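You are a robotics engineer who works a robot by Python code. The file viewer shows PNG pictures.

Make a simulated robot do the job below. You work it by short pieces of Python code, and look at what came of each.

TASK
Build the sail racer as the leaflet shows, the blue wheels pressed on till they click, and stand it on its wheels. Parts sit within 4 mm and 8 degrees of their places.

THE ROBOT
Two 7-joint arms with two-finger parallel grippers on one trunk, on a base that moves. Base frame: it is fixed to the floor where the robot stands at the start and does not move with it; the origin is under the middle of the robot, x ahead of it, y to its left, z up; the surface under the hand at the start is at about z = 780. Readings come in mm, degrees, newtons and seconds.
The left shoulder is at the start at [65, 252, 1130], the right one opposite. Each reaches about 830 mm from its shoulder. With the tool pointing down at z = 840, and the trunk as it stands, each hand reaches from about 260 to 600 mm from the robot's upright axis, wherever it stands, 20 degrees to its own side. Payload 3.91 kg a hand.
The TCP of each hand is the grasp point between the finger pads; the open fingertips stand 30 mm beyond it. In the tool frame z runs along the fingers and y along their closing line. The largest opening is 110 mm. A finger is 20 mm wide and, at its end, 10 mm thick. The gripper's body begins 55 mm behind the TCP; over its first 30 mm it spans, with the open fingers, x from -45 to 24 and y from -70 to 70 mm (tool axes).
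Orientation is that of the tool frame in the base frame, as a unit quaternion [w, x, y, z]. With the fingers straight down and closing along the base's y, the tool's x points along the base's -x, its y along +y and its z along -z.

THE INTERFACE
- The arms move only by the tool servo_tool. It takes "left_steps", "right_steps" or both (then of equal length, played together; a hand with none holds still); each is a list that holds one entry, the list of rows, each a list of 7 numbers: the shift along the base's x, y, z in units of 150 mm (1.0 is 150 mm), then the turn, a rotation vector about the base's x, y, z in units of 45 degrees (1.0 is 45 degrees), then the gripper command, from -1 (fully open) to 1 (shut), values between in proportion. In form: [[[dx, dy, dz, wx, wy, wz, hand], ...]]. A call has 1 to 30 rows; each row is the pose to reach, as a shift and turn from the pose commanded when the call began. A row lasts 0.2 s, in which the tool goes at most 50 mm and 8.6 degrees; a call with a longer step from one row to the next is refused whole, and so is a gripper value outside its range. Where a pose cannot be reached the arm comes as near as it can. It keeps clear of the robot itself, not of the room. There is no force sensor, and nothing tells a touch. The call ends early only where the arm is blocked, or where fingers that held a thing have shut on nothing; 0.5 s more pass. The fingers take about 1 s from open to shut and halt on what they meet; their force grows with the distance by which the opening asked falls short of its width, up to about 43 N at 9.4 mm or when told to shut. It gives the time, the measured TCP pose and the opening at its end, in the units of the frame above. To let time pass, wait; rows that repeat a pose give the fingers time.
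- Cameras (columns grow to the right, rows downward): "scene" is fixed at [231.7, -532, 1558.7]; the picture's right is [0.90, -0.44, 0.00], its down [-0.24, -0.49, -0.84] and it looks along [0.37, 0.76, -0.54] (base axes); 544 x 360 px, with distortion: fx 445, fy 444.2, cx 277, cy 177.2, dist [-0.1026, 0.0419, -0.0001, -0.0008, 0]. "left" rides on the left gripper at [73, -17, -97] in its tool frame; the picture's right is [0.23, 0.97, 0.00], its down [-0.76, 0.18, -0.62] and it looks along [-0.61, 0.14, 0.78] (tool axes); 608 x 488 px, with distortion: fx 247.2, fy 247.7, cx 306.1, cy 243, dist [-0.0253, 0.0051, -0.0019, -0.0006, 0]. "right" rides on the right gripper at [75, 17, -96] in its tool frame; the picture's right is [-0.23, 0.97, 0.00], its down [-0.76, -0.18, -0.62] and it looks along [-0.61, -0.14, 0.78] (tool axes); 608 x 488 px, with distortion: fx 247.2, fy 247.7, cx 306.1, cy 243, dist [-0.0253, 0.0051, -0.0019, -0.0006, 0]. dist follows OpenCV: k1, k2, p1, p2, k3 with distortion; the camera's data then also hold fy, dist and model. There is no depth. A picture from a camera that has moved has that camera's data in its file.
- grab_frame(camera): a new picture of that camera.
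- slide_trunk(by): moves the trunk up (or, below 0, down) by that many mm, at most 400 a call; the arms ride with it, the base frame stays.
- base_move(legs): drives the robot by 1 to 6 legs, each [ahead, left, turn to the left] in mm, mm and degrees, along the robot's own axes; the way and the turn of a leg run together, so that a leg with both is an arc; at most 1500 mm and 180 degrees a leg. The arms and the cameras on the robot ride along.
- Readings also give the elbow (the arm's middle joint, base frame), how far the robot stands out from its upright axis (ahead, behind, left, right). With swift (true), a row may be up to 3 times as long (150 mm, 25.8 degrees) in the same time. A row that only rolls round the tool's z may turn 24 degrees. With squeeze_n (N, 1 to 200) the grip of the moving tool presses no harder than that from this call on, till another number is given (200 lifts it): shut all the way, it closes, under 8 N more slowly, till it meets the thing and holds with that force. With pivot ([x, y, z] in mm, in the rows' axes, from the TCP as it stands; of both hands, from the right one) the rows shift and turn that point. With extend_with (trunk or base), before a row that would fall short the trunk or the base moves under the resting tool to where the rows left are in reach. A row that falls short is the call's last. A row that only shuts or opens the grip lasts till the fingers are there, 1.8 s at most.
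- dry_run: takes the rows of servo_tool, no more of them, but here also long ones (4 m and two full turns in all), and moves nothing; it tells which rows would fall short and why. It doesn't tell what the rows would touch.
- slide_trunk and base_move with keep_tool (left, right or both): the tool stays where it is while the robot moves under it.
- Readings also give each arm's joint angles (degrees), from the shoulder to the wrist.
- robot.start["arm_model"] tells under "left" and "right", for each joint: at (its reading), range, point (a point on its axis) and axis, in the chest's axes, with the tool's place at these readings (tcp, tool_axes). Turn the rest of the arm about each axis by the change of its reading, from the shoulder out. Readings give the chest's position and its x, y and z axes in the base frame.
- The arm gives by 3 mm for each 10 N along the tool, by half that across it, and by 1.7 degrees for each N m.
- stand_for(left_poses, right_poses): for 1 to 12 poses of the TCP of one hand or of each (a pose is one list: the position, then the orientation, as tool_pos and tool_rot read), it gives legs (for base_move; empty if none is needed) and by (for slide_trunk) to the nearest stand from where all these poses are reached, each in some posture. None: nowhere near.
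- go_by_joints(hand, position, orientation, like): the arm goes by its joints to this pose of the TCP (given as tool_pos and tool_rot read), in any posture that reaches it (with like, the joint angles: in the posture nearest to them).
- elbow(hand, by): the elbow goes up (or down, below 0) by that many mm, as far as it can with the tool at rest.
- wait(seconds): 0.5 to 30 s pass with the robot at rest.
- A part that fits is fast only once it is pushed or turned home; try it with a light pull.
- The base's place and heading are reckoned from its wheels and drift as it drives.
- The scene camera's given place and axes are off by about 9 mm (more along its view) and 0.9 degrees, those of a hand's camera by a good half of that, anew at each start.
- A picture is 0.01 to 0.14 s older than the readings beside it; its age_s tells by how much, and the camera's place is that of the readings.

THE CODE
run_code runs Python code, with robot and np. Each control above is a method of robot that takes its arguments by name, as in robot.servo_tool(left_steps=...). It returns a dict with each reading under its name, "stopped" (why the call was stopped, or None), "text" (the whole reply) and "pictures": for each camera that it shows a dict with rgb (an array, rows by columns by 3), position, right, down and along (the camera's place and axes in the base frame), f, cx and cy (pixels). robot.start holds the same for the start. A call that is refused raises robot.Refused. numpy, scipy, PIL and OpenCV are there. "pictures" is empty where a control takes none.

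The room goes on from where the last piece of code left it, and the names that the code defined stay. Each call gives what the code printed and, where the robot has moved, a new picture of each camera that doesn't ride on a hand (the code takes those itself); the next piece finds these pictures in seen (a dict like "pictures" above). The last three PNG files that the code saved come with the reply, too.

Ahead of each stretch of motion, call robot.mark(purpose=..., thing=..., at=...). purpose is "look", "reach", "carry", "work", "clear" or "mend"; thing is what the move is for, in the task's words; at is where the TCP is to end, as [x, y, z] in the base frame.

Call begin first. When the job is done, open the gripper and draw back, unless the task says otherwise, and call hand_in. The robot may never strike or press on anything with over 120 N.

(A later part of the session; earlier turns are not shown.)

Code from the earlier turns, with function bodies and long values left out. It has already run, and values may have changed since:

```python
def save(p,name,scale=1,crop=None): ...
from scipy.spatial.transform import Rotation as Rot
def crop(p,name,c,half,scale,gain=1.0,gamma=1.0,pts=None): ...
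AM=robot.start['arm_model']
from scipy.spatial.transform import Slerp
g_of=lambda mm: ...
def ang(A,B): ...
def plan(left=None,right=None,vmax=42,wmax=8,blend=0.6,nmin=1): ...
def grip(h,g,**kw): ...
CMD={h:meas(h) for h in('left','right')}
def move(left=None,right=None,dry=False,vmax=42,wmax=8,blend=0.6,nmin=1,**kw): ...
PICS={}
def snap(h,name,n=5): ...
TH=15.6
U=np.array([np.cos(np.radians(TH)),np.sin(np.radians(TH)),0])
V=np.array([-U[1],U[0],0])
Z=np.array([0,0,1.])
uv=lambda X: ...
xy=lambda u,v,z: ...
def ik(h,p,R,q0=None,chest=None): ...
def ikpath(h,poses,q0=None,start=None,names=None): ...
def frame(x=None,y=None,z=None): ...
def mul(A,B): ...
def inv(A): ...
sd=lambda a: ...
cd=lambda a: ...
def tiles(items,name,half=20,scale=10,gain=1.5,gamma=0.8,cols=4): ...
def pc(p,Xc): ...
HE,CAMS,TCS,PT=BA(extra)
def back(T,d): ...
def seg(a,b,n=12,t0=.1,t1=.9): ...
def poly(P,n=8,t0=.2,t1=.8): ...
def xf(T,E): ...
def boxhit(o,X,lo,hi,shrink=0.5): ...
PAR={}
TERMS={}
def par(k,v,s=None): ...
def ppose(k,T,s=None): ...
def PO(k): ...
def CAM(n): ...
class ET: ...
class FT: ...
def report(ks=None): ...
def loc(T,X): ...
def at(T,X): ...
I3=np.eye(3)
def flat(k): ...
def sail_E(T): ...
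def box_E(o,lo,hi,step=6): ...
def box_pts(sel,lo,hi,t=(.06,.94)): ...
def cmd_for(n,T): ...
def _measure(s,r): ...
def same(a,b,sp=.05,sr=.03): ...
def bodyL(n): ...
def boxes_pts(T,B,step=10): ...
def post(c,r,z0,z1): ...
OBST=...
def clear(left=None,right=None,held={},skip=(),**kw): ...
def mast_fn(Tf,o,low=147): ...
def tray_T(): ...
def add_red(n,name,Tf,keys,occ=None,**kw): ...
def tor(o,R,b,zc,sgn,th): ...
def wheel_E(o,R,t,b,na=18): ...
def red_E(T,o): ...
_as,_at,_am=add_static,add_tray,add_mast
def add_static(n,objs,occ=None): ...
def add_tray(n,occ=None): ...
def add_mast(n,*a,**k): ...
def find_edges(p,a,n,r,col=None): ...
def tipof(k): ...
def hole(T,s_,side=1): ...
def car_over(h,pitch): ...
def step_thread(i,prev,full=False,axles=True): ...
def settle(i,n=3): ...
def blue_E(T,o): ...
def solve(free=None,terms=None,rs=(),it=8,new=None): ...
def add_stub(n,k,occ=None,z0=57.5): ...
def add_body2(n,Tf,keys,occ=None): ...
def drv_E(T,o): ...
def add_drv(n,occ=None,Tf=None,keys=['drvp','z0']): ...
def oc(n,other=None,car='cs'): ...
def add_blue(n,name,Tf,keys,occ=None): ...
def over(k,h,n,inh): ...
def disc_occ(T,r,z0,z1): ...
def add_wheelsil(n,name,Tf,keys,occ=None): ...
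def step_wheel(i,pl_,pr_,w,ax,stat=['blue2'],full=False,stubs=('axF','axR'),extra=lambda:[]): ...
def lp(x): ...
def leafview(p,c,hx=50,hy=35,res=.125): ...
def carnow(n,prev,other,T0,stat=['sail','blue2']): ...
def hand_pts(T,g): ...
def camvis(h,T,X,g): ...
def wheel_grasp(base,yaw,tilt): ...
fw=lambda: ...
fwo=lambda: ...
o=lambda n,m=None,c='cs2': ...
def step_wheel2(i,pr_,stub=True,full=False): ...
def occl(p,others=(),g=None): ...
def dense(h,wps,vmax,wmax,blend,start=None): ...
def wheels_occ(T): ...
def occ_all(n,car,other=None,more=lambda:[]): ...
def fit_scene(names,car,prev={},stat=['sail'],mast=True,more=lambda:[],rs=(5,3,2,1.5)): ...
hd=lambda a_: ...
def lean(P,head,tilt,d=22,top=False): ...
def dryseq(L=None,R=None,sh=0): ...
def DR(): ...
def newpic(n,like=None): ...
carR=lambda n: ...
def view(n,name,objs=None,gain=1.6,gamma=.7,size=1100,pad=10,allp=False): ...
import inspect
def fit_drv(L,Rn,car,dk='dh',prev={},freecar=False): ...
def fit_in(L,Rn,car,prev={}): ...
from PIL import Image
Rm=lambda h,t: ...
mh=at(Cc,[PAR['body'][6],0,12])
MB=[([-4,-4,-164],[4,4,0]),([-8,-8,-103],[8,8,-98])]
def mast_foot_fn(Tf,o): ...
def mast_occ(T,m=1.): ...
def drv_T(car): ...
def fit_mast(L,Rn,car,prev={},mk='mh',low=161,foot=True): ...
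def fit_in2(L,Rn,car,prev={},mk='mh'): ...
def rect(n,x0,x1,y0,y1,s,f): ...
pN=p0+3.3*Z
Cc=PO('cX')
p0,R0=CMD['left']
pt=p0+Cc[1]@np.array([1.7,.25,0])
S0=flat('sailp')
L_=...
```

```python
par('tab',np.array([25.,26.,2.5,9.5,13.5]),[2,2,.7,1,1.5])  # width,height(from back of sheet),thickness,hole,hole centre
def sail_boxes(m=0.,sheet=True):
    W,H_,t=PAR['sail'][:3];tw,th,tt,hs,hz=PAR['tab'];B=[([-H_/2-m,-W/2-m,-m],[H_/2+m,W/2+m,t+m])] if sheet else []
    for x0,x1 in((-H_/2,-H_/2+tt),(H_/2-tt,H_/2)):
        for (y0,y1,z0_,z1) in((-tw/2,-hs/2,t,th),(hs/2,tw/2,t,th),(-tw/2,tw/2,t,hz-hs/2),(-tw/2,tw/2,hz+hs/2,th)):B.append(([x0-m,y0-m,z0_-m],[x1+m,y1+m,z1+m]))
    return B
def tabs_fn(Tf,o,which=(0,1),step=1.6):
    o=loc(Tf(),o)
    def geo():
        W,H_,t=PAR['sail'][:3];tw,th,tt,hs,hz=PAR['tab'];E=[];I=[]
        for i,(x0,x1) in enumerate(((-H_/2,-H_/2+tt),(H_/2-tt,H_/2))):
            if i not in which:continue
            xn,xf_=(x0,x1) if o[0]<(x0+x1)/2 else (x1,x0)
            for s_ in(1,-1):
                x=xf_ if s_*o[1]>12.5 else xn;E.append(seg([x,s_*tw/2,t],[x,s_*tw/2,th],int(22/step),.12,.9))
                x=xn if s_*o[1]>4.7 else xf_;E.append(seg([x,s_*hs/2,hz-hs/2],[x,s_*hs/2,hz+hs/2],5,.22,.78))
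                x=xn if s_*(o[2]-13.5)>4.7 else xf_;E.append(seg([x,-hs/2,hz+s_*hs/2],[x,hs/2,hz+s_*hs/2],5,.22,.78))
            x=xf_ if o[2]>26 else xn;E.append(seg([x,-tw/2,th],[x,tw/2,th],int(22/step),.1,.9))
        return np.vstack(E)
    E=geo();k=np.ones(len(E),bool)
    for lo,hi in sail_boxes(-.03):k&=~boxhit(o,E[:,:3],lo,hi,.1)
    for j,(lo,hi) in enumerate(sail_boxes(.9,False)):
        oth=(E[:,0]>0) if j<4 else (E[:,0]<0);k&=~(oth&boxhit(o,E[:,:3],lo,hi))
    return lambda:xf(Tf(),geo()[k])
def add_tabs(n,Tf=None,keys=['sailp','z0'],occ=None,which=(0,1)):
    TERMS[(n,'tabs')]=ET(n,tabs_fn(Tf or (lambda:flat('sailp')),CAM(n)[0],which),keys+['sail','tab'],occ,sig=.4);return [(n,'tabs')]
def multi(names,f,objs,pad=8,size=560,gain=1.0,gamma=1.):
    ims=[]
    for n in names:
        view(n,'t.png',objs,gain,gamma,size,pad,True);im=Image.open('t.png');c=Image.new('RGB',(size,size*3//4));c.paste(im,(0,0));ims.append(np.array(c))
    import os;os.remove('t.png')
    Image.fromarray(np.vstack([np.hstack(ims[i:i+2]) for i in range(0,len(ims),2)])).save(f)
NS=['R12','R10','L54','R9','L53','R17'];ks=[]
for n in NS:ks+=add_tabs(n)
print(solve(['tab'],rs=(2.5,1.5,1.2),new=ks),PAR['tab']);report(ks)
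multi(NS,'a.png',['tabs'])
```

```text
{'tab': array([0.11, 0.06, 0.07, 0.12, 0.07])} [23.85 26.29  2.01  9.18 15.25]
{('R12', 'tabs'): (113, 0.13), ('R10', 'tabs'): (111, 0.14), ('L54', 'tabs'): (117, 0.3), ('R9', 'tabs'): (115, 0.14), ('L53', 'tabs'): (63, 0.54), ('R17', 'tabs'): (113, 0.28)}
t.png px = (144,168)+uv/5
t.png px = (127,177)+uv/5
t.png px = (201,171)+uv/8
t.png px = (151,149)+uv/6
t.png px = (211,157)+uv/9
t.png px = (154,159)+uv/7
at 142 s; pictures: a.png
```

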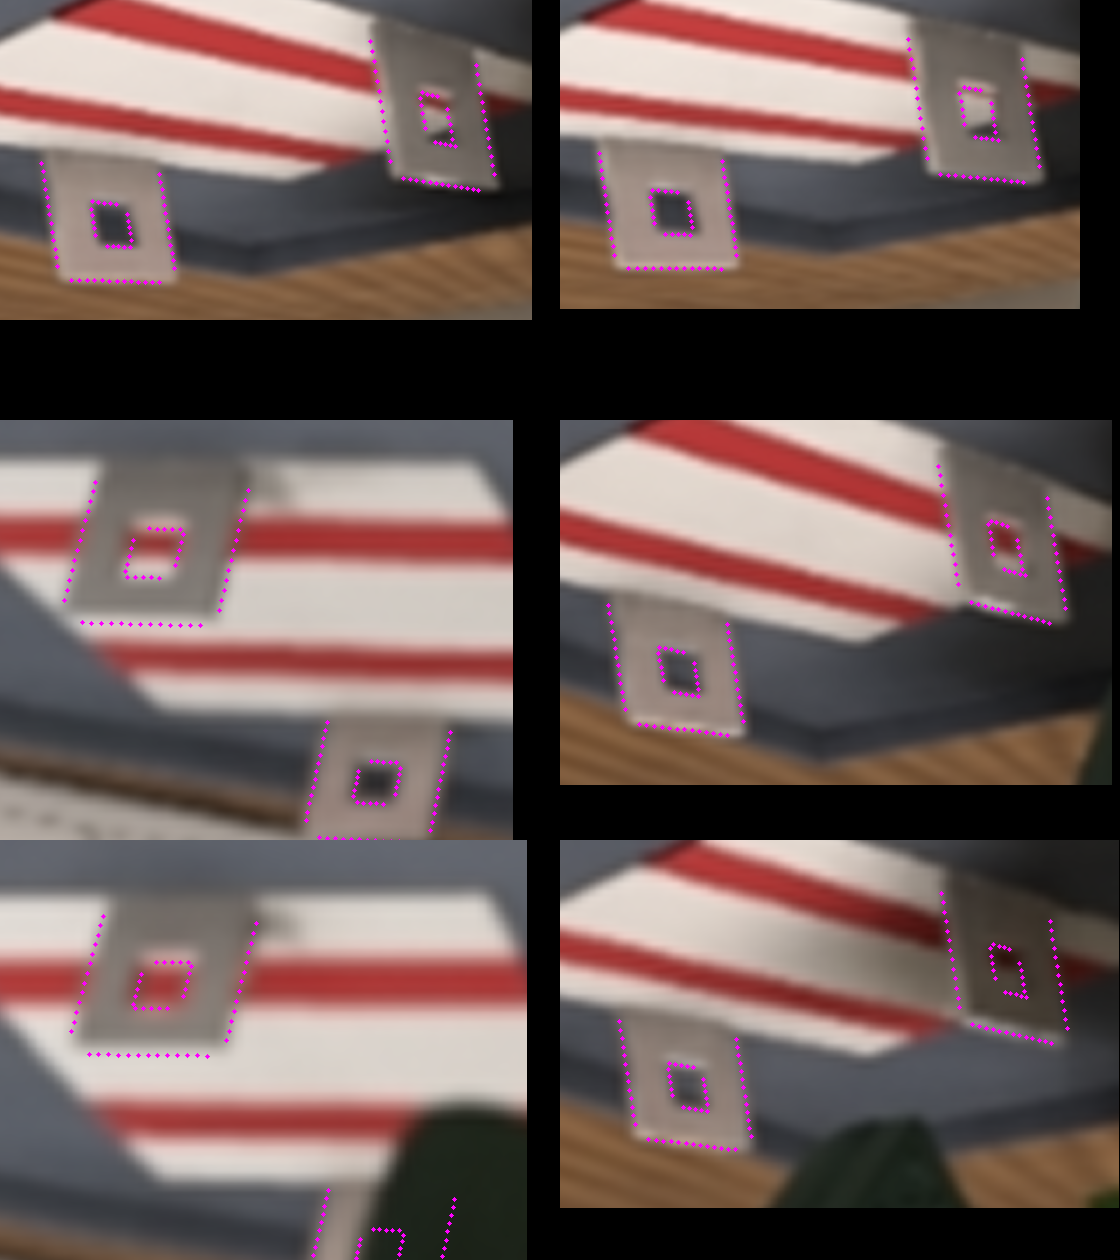

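```python
S0=flat('sailp');Hs=PAR['sail'][1];hs_=PAR['sailp'][2]-TH
Ps=at(S0,[-Hs/2+1,0,19.5]);Gs=lean(Ps,hs_,40);SinT=mul(inv(Gs),S0)
Cc=PO('cY');MT=mul(PO('t_L60'),PO('mh'));print(MT[0],uv(MT[0]),uv(Ps));fv=Cc[1][:,0]*[1,1,0];fv/=np.linalg.norm(fv)
def sail_at(top,gap,fv=fv,up=Z):
    # sail pose with underside of lower tab 'gap' above the mast top
    R=frame(x=-up,z=-fv);return top+gap*up-R@np.array([PAR['sail'][1]/2,0,PAR['tab'][4]]),R
def hand_at(gap,top=None):return mul(sail_at(MT[0] if top is None else top,gap),inv(SinT))
H1=hand_at(15);H2=hand_at(-98);print(uv(H1[0]),uv(H2[0]),ang(H1[1],Gs[1]),AM['left']['range'])
p0,R0=CMD['left']
w1=[(p0+20*hd(142)+8*Z,R0),(p0+55*hd(120)+5*Z,R0),(xy(520,200,890),lean(Ps,-10,37)[1]),back(Gs,55),Gs]
w2=[(Gs[0]+60*Z,Gs[1]),(xy(570,200,1030),lean(Ps,-145,25,top=True)[1]),(H1[0]+15*Z,H1[1]),H1,hand_at(-40),H2]
q=ikpath('left',w1+w2)
r=move(left=w1+w2,dry=True)
```

```text
[521.6  113.91 956.04] [533.02 -30.55 956.04] [588.95 392.91 804.12]
[ 545.89  -13.83 1068.03] [545.89 -13.83 955.03] 93.63520872982545 [[-66.0, 170.0], [-23.0, 147.0], [-147.0, 147.0], [2.0, 144.0], [-164.0, 164.0], [-115.0, 115.0], [-172.0, 172.0]]
left 0 turn 0 [-52. 134.  63. 138.  48. -52.  65.] err 0.0 elb [ 376.  345. 1165.] wr [ 423.   57. 1064.]
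left 1 turn 0 [-51. 126.  60. 140.  48. -50.  59.] err 0.0 elb [ 340.  376. 1161.] wr [ 411.   93. 1061.]
left 2 turn 28 [-50. 100.  57. 136.  45. -50.  58.] err 0.0 elb [ 204.  434. 1132.] wr [ 407.  220. 1042.]
left 3 turn 33 [-51.  94.  55. 118.  38. -50.  74.] err 0.0 elb [ 167.  438. 1123.] wr [ 431.  325. 1009.]
left 4 turn 0 [-51. 103.  47. 108.  34. -42.  82.] err 0.0 elb [ 218.  431. 1129.] wr [464. 339. 967.]
left 5 turn 0 [-45.  98.  52. 112.  44. -49.  70.] err 0.0 elb [ 191.  436. 1134.] wr [ 464.  339. 1027.]
left 6 turn 66 [-38. 131.  64.  85. 129. -97.  62.] err 0.0 elb [ 348.  356. 1219.] wr [ 636.  246. 1202.]
left 7 turn 30 [-50. 142.  85.  90. 149. -84.  98.] err 0.0 elb [ 406.  308. 1188.] wr [ 635.  102. 1205.]
left 8 turn 0 [-52. 142.  84.  91. 148. -83.  97.] err 0.0 elb [ 406.  309. 1180.] wr [ 635.  102. 1190.]
left 9 turn 0 [-53. 142.  77.  92. 148. -77.  91.] err 0.0 elb [ 408.  308. 1171.] wr [ 635.  102. 1135.]
left 10 turn 0 [-55. 144.  69.  91. 149. -72.  84.] err 0.0 elb [ 415.  302. 1159.] wr [ 635.  102. 1077.]
dry 31 every row is in reach
at 142 s; pictures: scene
```

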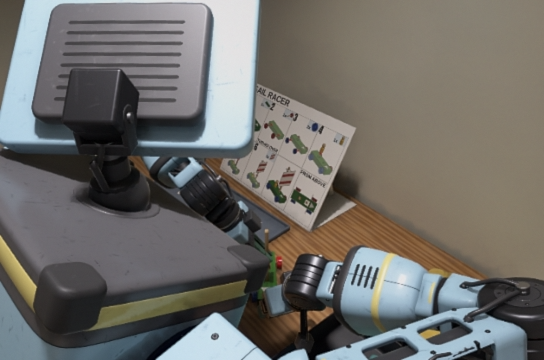

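```python
OBST['mast']=boxes_pts(MT,MB);OBST['driver']=boxes_pts(drv_T('cY'),[([-9,-9,0],[9,9,45])])
Ro=lean(Ps,76,45)[1];camo=MT[0]-255*hd(72);camo[2]=1010;obs2=(camo-Ro@HE['right'][0],Ro);print(uv(CMD['right'][0]),uv(obs2[0]),ang(Ro,CMD['right'][1]))
w1=[(p0+32*hd(142)+4*Z,R0),(p0+32*hd(142)+45*V+2*Z,R0),(xy(520,200,893),lean(Ps,-10,37)[1]),back(Gs,45)]
clear(left=w1,right=[obs2]);r=move(left=w1,right=[obs2],dry=True)
for sh in(-15*V,-30*V,25*U,-25*U):
    w2=[(Gs[0]+60*Z,Gs[1]),(xy(570,200,1030),lean(Ps,-145,25,top=True)[1])]+[(T[0]+sh,T[1]) for T in(H1,hand_at(-40),H2)]
    r=move(left=w1+[Gs]+w2,dry=True)
cam=mul(obs2,HE['right']);print(pc(PICS['R60'],np.array([loc(cam,X) for X in(MT[0],MT[0]+60*Z,mh,at(Cc,[75,0,-12]))]))*2)
```

```text
[ 481.41 -155.38  877.44] [ 498.82 -167.51  986.29] 15.255330650861534
{'hands': [80, 108, 141, 167, 199, 234, 269, 302, 332, 363, 381, 391], 'left-z': (44, 11), 'left-mast': (2, 0), 'left-driver': (31, 0), 'left-sail': (32, 11)}
dry 12 every row is in reach
dry 31 every row is in reach
dry 31 every row is in reach
dry 31 every row is in reach
dry 31 every row is in reach
[[643.94 433.23]
 [663.41 547.47]
 [601.56 183.38]
 [617.    47.96]]
at 142 s; pictures: scene
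```

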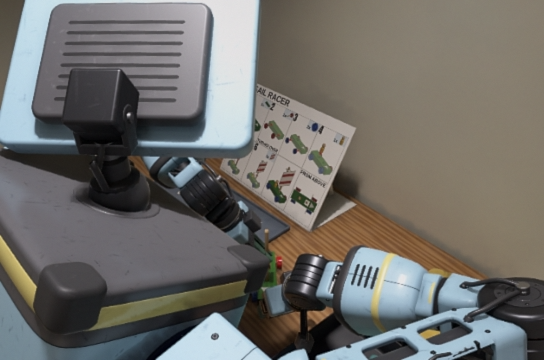

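```python
robot.mark(purpose='clear',thing='mast',at=p0.tolist())
grip('left',g_of(46))
snap('left','L61')
robot.mark(purpose='reach',thing='sail',at=Gs[0].tolist())
w1[0]=(p0+36*hd(142)+4*Z,R0,None,2)
move(left=w1,right=[obs2])
snap('left','L62');snap('right','R62')
save(PICS['L61'],'c.png',1.5);save(PICS['L62'],'a.png',2);save(PICS['R62'],'b.png',2)
```

```text
left [509.2, 117.1, 898.2] [0.294, 0.184, 0.936, -0.059] gap 46.1 q [-51.5, 138.2, 61.5, 134.1, 46.7, -50.2, 67.7] elb [292.3, 420.7, 1168.0]
L61 camtcp-cmd [-2.78 -0.69 -0.58] [-21.  -4.  39.] fk-cmd [-1.88 -1.99 -1.2 ]
left rows 13 cmd [428.05 509.8  855.45] meas-cmd [-2.45 -1.7  -1.05] [ 0.13 -0.01  0.1 ]
right rows 13 cmd [525.5  -27.2  986.29] meas-cmd [ 0.5  -1.8   0.31] [-0.03  0.02  0.25]
left [425.6, 508.1, 854.4] [0.323, -0.313, 0.886, 0.115] gap 46.1 q [-43.5, 95.4, 45.4, 116.8, 36.5, -48.3, 76.7] elb [50.7, 469.0, 1125.6]
right [526.0, -29.0, 986.6] [-0.266, 0.664, -0.643, -0.275] gap 88.7 q [138.3, 45.2, -114.6, 136.1, 72.1, -30.9, 29.8] elb [587.9, -450.5, 1209.4]
L62 camtcp-cmd [-3.39  0.4  -0.69] [-6. -9. 21.] fk-cmd [-2.42 -0.32 -0.5 ]
R62 camtcp-cmd [-2.28 -1.49  1.48] [ -0. -10.  30.] fk-cmd [-1.86 -0.94  1.41]
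at 146 s; pictures: scene, c.png, a.png, b.png
```

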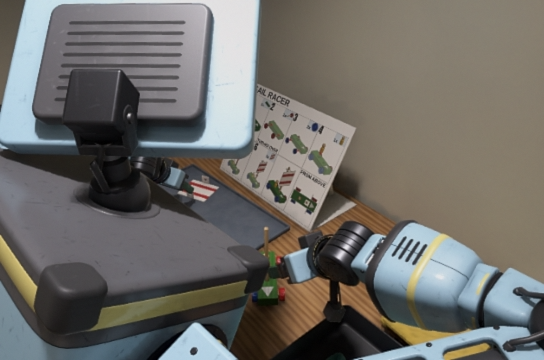

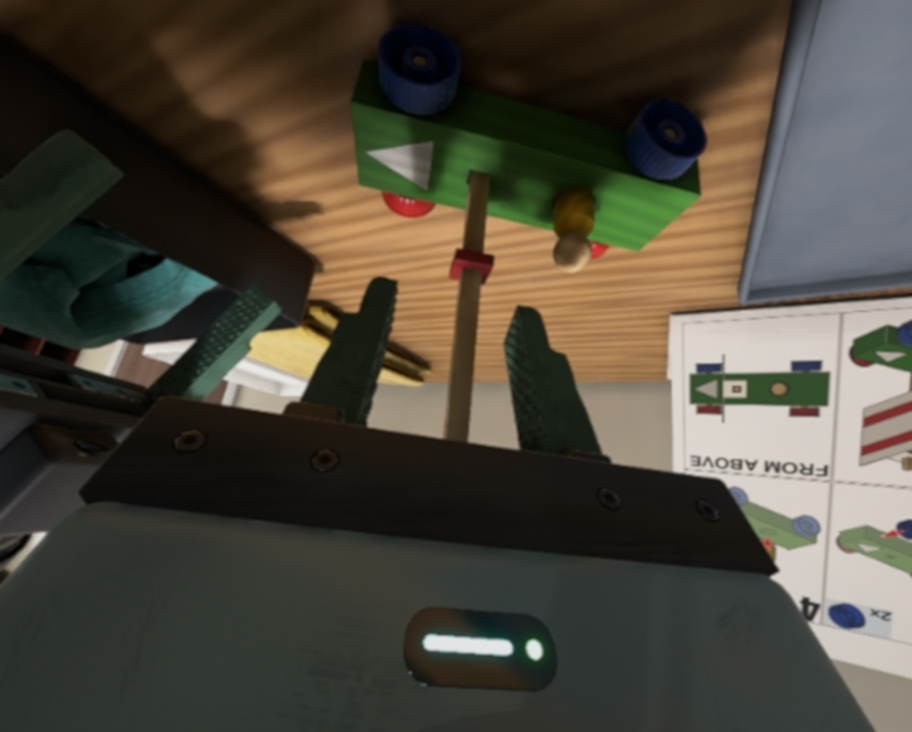

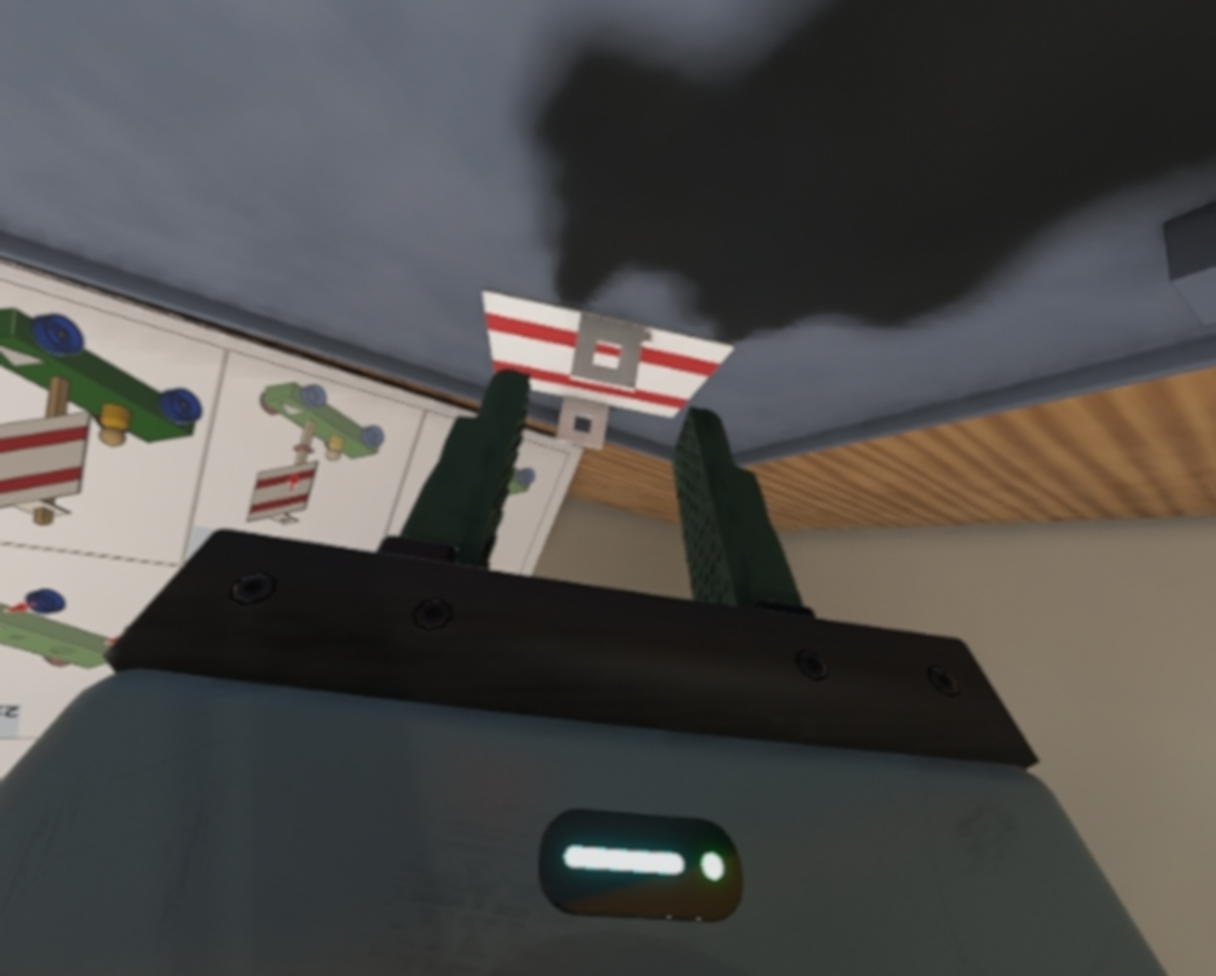

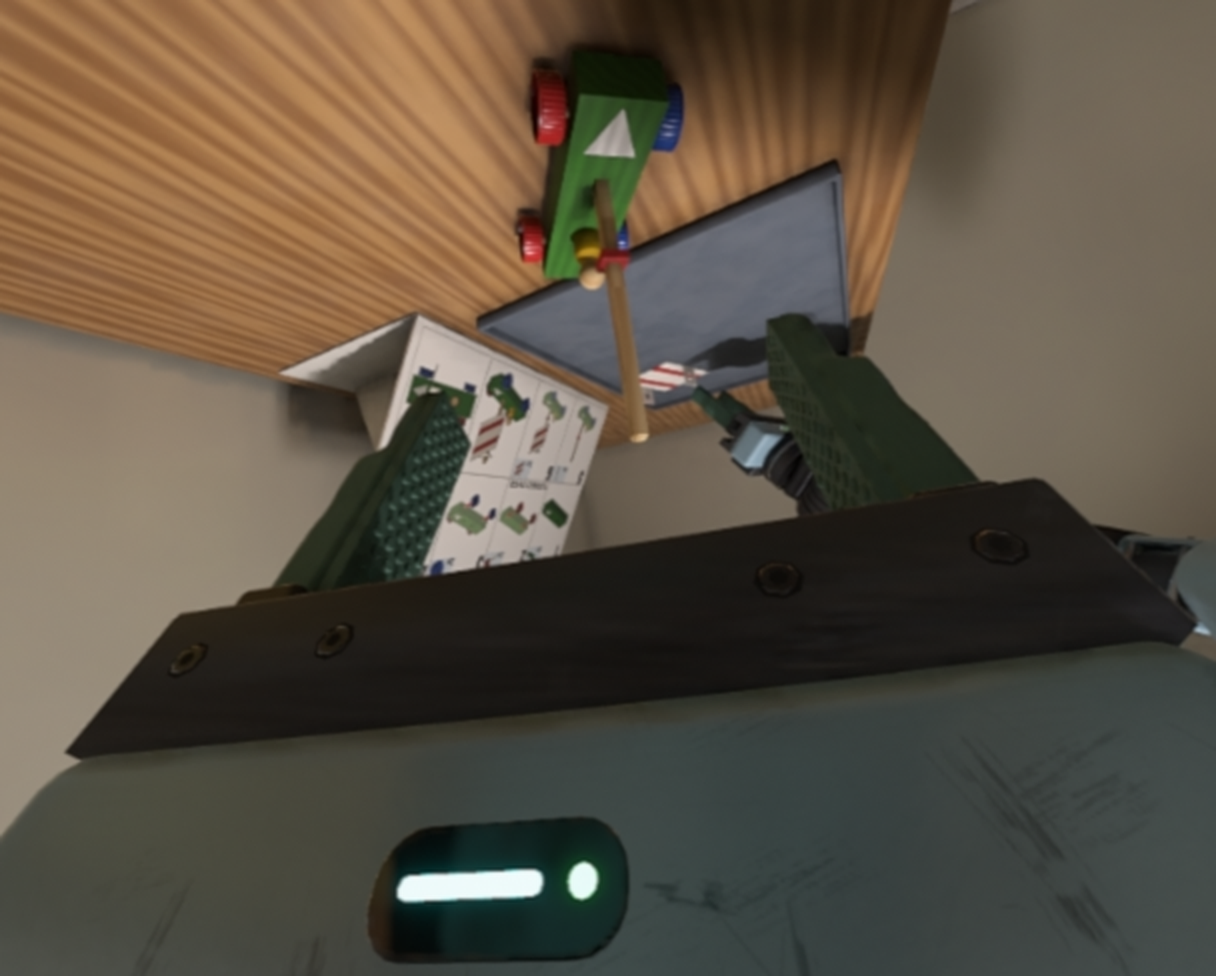

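```python
ppose('cZ',PO('cY'),[3,3,.2,.1,.1,2]);ppose('ms',mul(MT,(np.array([0,0,-PAR['mlen'][0]]),I3)),[1,1,.3,3,3,2])
LM=float(PAR['mlen'][0])
def MS(k='ms'): return mul(PO(k),(np.array([0,0,LM]),I3))
newpic('L61','L60');newpic('R62');newpic('L62');ks=[]
dv=lambda:disc_occ(drv_T('cZ'),10.5,9,46)
for n in('L61','R62'):
    o1,o2=occ_all(n,'cZ',None,lambda:mast_occ(MS(),1.5)+dv());ks+=add_tray(n,o1)+add_body2(n,lambda:PO('cZ'),['cZ'],o2)
solve(['t_L61','t_R62','cZ'],rs=(4,2.5,1.5),new=ks);k2=[]
for n in('L61','R62'):k2+=add_mast(n,occ_all(n,'cZ',None,dv)[0],MS,['ms'],142)
solve(['ms'],rs=(5,3,2,1.5),new=k2);print(solve(['t_L61','t_R62','cZ','ms'],rs=(1.5,),new=ks+k2));report(ks+k2)
def mast_in_car(car,k):
    D=PO(car)[1].T@PO(k)[1];return np.r_[loc(PO(car),PO(k)[0])-[PAR['body'][6],0,PAR['body'][2]/2],np.degrees(D[:2,2]),(np.degrees(np.arctan2(D[1,0],D[0,0]))+45)%90-45]
print(mast_in_car('cZ','ms'),MS()[0],[PAR[k] for k in('t_L61','t_R62','cZ')])
view('R62','b.png',['mast','body'])
tabocc=lambda Tf:(lambda:[(Tf(),[([x0,-13,1.5],[x1,13,27.3]) for x0,x1 in((-42.5,-39.3),(39.3,42.5))])])
ks=add_static('L62',['sail'],tabocc(lambda:flat('sailp')))+add_tray('L62')+add_tabs('L62')
solve(['t_L62'],rs=(4,2.5,1.5),new=ks);solve(['t_L62','tab','sail','sailp'],rs=(1.5,),new=ks);report(ks);print(PAR['t_L62'],PAR['tab'],PAR['sail'],PAR['sailp'])
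view('L62','a.png',['sail','tabs'],1,1)
```

```text
{'cZ': array([0.27, 0.4 , 0.15, 0.07, 0.08, 0.09]), 'ms': array([0.31, 0.41, 0.17, 0.1 , 0.13, 0.51]), 't_L61': array([0.3 , 0.4 , 0.18, 0.07, 0.08, 0.1 ]), 't_R62': array([0.42, 0.41, 0.33, 0.05, 0.08, 0.06])}
{('L61', 'tray'): (7, 0.14), ('L61', 'body'): (158, 0.18), ('R62', 'tray'): (81, 0.15), ('R62', 'body'): (148, 0.13), ('L61', 'mast'): (90, 0.11), ('R62', 'mast'): (111, 0.2)}
[  0.32  -0.31 -16.46  -2.35   0.37  -0.34] [524.79 120.67 956.  ] [array([ 0.18, -0.1 ,  0.18, -0.04, -0.02, -0.02]), array([ 0.06,  0.12, -1.01,  0.05, -0.04, -0.02]), array([ 0.51,  0.56,  0.04, -0.01,  0.07, -0.08])]
b.png px = (261,15)+uv/5
{('L62', 'sail'): (61, 0.1), ('L62', 'tray'): (46, 0.12), ('L62', 'tabs'): (117, 0.11)}
[ 1.15  0.28 -0.49 -0.06 -0.09  0.01] [23.98 26.37  1.94  9.13 15.25] [95.7  83.76  1.08 13.83 27.92] [493.41 562.47  38.85]
a.png px = (231,137)+uv/7
at 146 s; pictures: b.png, a.png
```

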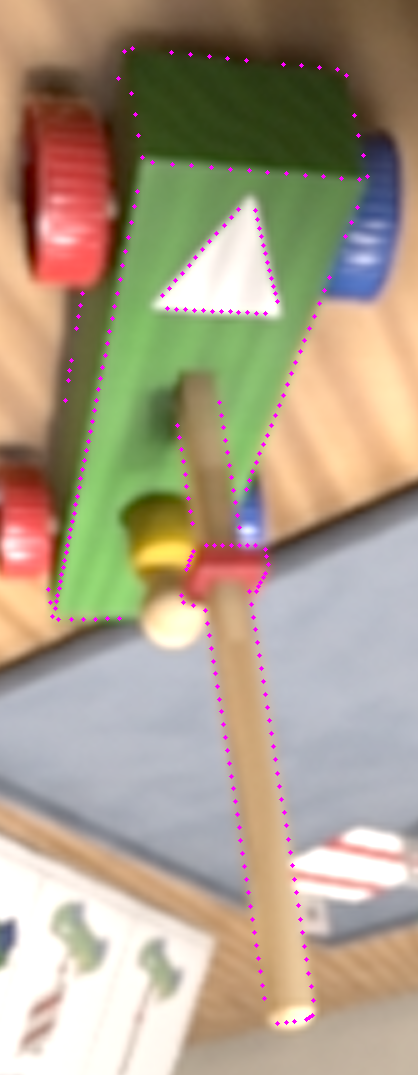

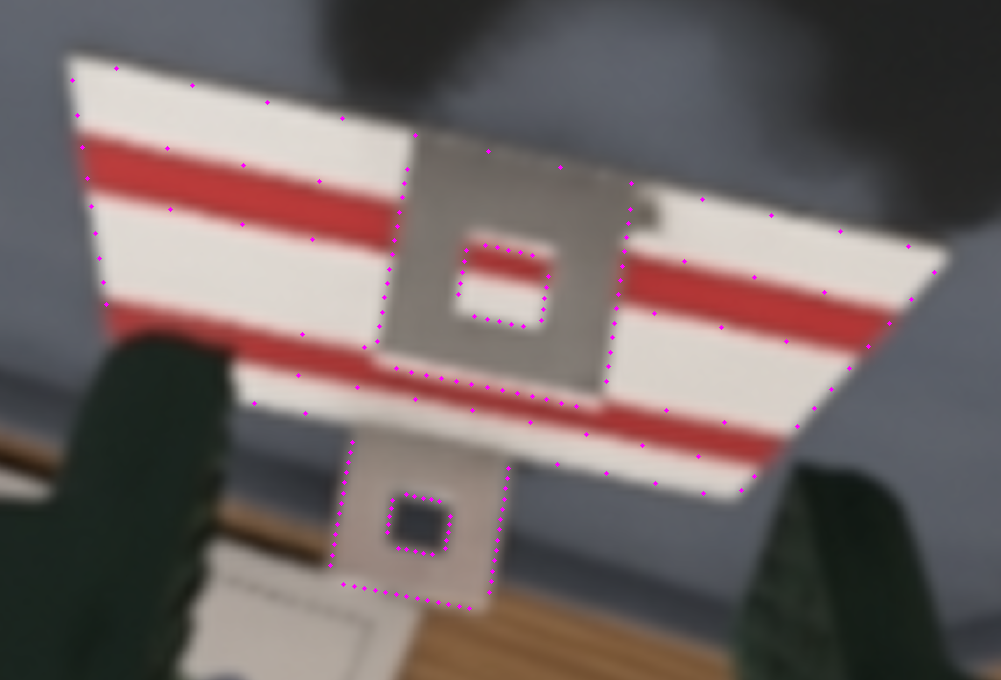

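```python
S0=flat('sailp');Hs=PAR['sail'][1];hs_=PAR['sailp'][2]-TH
Ps=at(S0,[-Hs/2+1,0,19.]);Gs=lean(Ps,hs_,40);Gc=cmd_for('L62',Gs);print(Gc[0]-Gs[0],loc(PO('t_L62'),Ps))
robot.mark(purpose='reach',thing='sail',at=Gc[0].tolist())
move(left=[(Gc[0],Gc[1],g_of(38))],vmax=16)
snap('left','L63');newpic('L63','L62')
ks=add_static('L63',['sail'],tabocc(lambda:flat('sailp')))+add_tray('L63')+add_tabs('L63')
solve(['t_L63'],rs=(4,2.5,1.5),new=ks);report(ks);g=loc(PO('t_L63'),Ps);print(g)
assert abs(g[0])<2.5 and abs(g[1])<3 and abs(g[2]-22)<2.5
grip('left',1,squeeze_n=22)
snap('left','L64');crop(PICS['L64'],'a.png',(305,215),(90,70),6,1.2,.9)
```

```text
[0.74 0.18 1.36] [-0.97 -0.34 66.78]
left rows 5 cmd [451.3  528.14 821.84] meas-cmd [-2.6  -2.04 -0.34] [ 0.1  -0.15  0.26]
left [448.7, 526.1, 821.5] [0.323, -0.313, 0.886, 0.115] gap 38.5 q [-48.6, 103.1, 43.6, 108.2, 33.3, -41.6, 84.0] elb [93.5, 475.1, 1132.8]
L63 camtcp-cmd [-3.18 -1.57 -1.26] [ -2. -24.  47.] fk-cmd [-3.69 -1.99 -1.15]
{('L63', 'sail'): (31, 0.16), ('L63', 'tray'): (36, 0.24), ('L63', 'tabs'): (115, 0.11)}
[-0.58  1.1  22.7 ]
left [448.5, 526.1, 821.5] [0.322, -0.312, 0.887, 0.114] gap 23.4 q [-48.6, 103.1, 43.6, 108.2, 33.2, -41.6, 84.0] elb [93.5, 475.1, 1132.8]
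L64 camtcp-cmd [-3.37 -1.57 -1.33] [  0. -24.  46.] fk-cmd [-3.61 -1.87 -0.96]
a.png px = (215,145)+uv/6
at 148 s; pictures: scene, a.png
```

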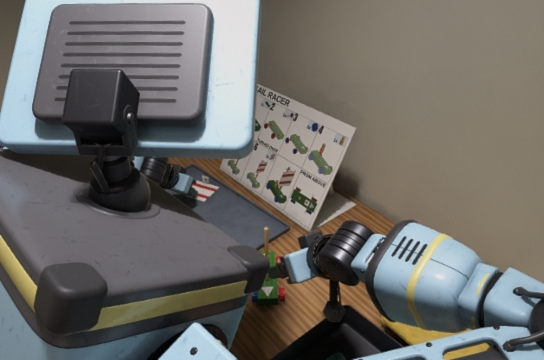

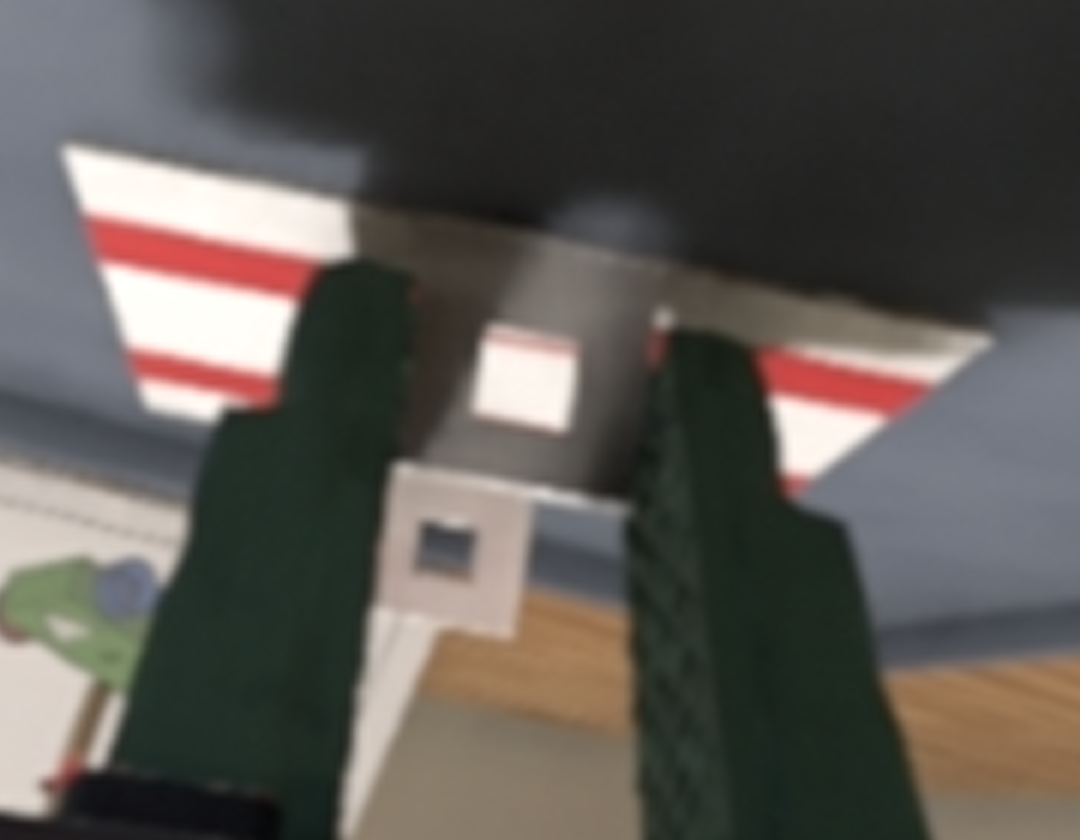

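```python
def sheet_fn(Tf,o):
    o=loc(Tf(),o)
    def fn():
        W,H_,t,s0,s1=PAR['sail'];z=t if o[2]>0 else 0.;zb=t-z
        E=[seg([s*H_/2,W/2,zb if s*o[0]>42 else z],[s*H_/2,-W/2,zb if s*o[0]>42 else z],30,.03,.97) for s in(1,-1)]+[seg([H_/2,s*W/2,zb if s*o[1]>48 else z],[-H_/2,s*W/2,zb if s*o[1]>48 else z],20,.05,.95) for s in(1,-1)]
        return xf(Tf(),np.vstack(E+[seg([x,W/2,z],[x,-W/2,z],24,.04,.96) for x in(s0,s1,-s0,-s1)]))
    return fn
def add_sheet(n,Tf,keys,occ=None):
    TERMS[(n,'sheet')]=ET(n,sheet_fn(Tf,CAM(n)[0]),keys+['sail'],lambda:(tabocc(Tf)() if loc(Tf(),CAM(n)[0])[2]>0 else [])+(occ() if occ else []),sig=.4);return [(n,'sheet')]
newpic('L64','L63');PAR['t_L64'][:]=PAR['t_L63']
TERMS[('same','L64')]=FT(lambda:same(PO('t_L64'),PO('t_L63'),.15,.05),['t_L64','t_L63'])
ks=add_tray('L64');solve(['t_L64'],rs=(2,1.5),new=ks)
ppose('sh',mul(inv(PO('t_L64')),flat('sailp')),[2,3,2,2,1,2])
Tf64=lambda:mul(PO('t_L64'),PO('sh'))
ks+=add_sheet('L64',Tf64,['sh'])+add_tabs('L64',Tf64,['sh'])
print(solve(['sh'],rs=(4,2.5,1.5),new=ks));report(ks);D=mul(inv(flat('sailp')),Tf64());print(D[0],np.degrees(Rot.from_matrix(D[1]).as_rotvec()),at(PO('sh'),[-Hs/2+1,0,19]))
view('L64','a.png',['sheet','tabs'],1.1,.9)
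Cc=PO('cZ');fv=Cc[1][:,0]*[1,1,0];fv/=np.linalg.norm(fv);upv=cd(1.2)*Z-sd(1.2)*fv;fv2=cd(1.2)*fv+sd(1.2)*Z
H1=mul(sail_at(MS()[0],18,fv2,upv),inv(PO('sh')));H1=(H1[0]+[1,1,0],H1[1]);p0,R0=CMD['left']
Rmid=Slerp([0,1],Rot.from_matrix([R0,H1[1]]))(.68).as_matrix()
w2=[(p0+45*Z,R0,None,2),(xy(565,170,1070),Rmid),(H1[0]+16*Z,H1[1]),H1]
OBST['mast']=boxes_pts(MS(),MB)
clear(left=w2,held={'left':(PO('sh'),sail_boxes())},skip=('sail',));r=move(left=w2+[(H1[0]-115*upv,H1[1])],dry=True)
pl,n=plan(w2,None);print([round(float(boxes_pts(mul((pl['left'][0][i],pl['left'][1][i]),PO('sh')),sail_boxes())[:,2].min())) for i in range(n)])
```

```text
{'sh': array([0.16, 0.05, 0.23, 0.1 , 0.09, 0.07])}
{('L64', 'tray'): (38, 0.15), ('L64', 'sheet'): (78, 0.28), ('L64', 'tabs'): (75, 0.22)}
[ 0.98 -0.79 -0.3 ] [0.05 0.46 0.26] [-1.73  0.03 23.29]
a.png px = (217,160)+uv/6
{'hands': [401, 401, 399, 390, 369, 353, 337, 327, 323, 309, 284, 254, 215, 172, 127, 98, 88], 'left-z': (12, 0), 'left-mast': (18, 16)}
dry 19 every row is in reach
[794, 811, 829, 842, 854, 866, 881, 896, 914, 933, 952, 963, 969, 975, 982, 979, 974]
at 148 s; pictures: scene, a.png
```

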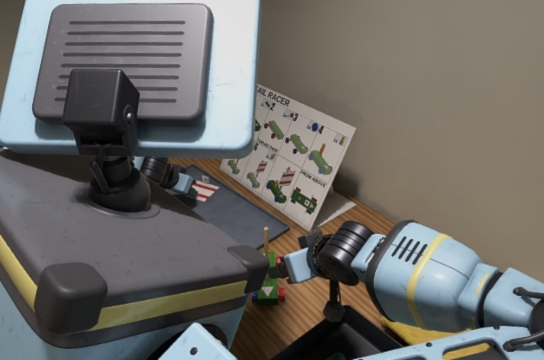

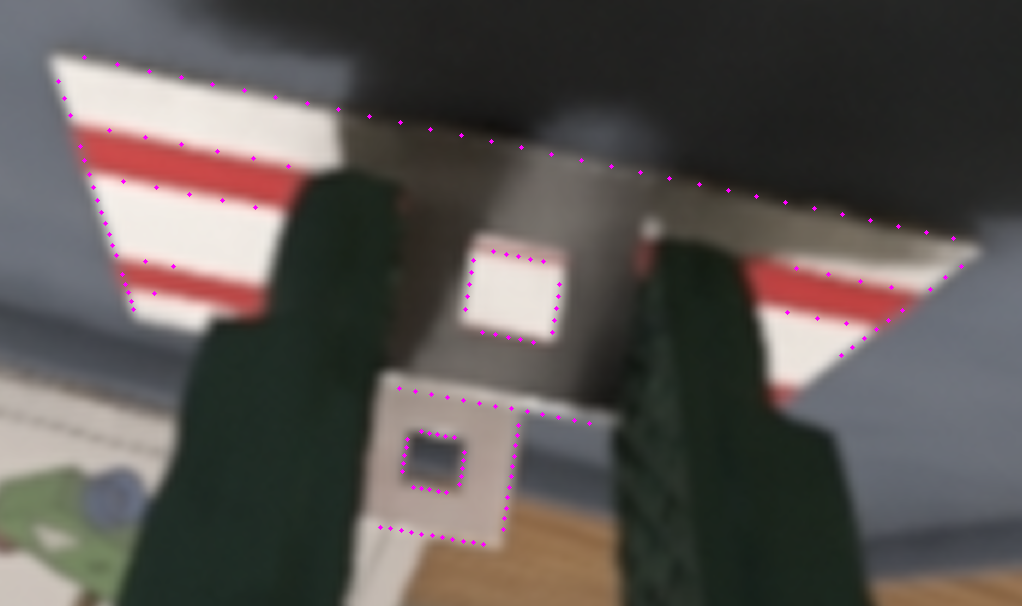

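```python
w2=[(p0+45*Z,R0,None,2),(xy(565,170,1078),Rmid),(H1[0]+20*Z,H1[1]),(H1[0],H1[1],None,1.5)]
robot.mark(purpose='carry',thing='sail',at=H1[0].tolist())
move(left=w2,vmax=36,wmax=7)
snap('left','L65');snap('right','R65')
save(PICS['L65'],'a.png',2);save(PICS['R65'],'b.png',2);crop(PICS['L65'],'c.png',(297,232),(40,45),11,1.3,.8)
```

```text
left rows 20 cmd [ 534.35  142.8  1072.74] meas-cmd [-1.85 -3.1   0.36] [-0.03 -0.06  0.2 ]
left [532.5, 139.7, 1073.1] [-0.354, -0.506, 0.749, -0.241] gap 23.4 q [-45.9, 142.3, 75.7, 89.5, 154.1, -81.7, 92.0] elb [304.2, 401.9, 1205.8]
L65 camtcp-cmd [-2.16 -1.28 -0.26] [17.  1. 28.] fk-cmd [-2.97 -1.68 -0.51]
R65 camtcp-cmd [-2.29 -1.49  1.69] [  0. -10.  30.] fk-cmd [-0.88 -1.1   1.54]
c.png px = (257,187)+uv/11
at 153 s; pictures: scene, a.png, b.png, c.png
```

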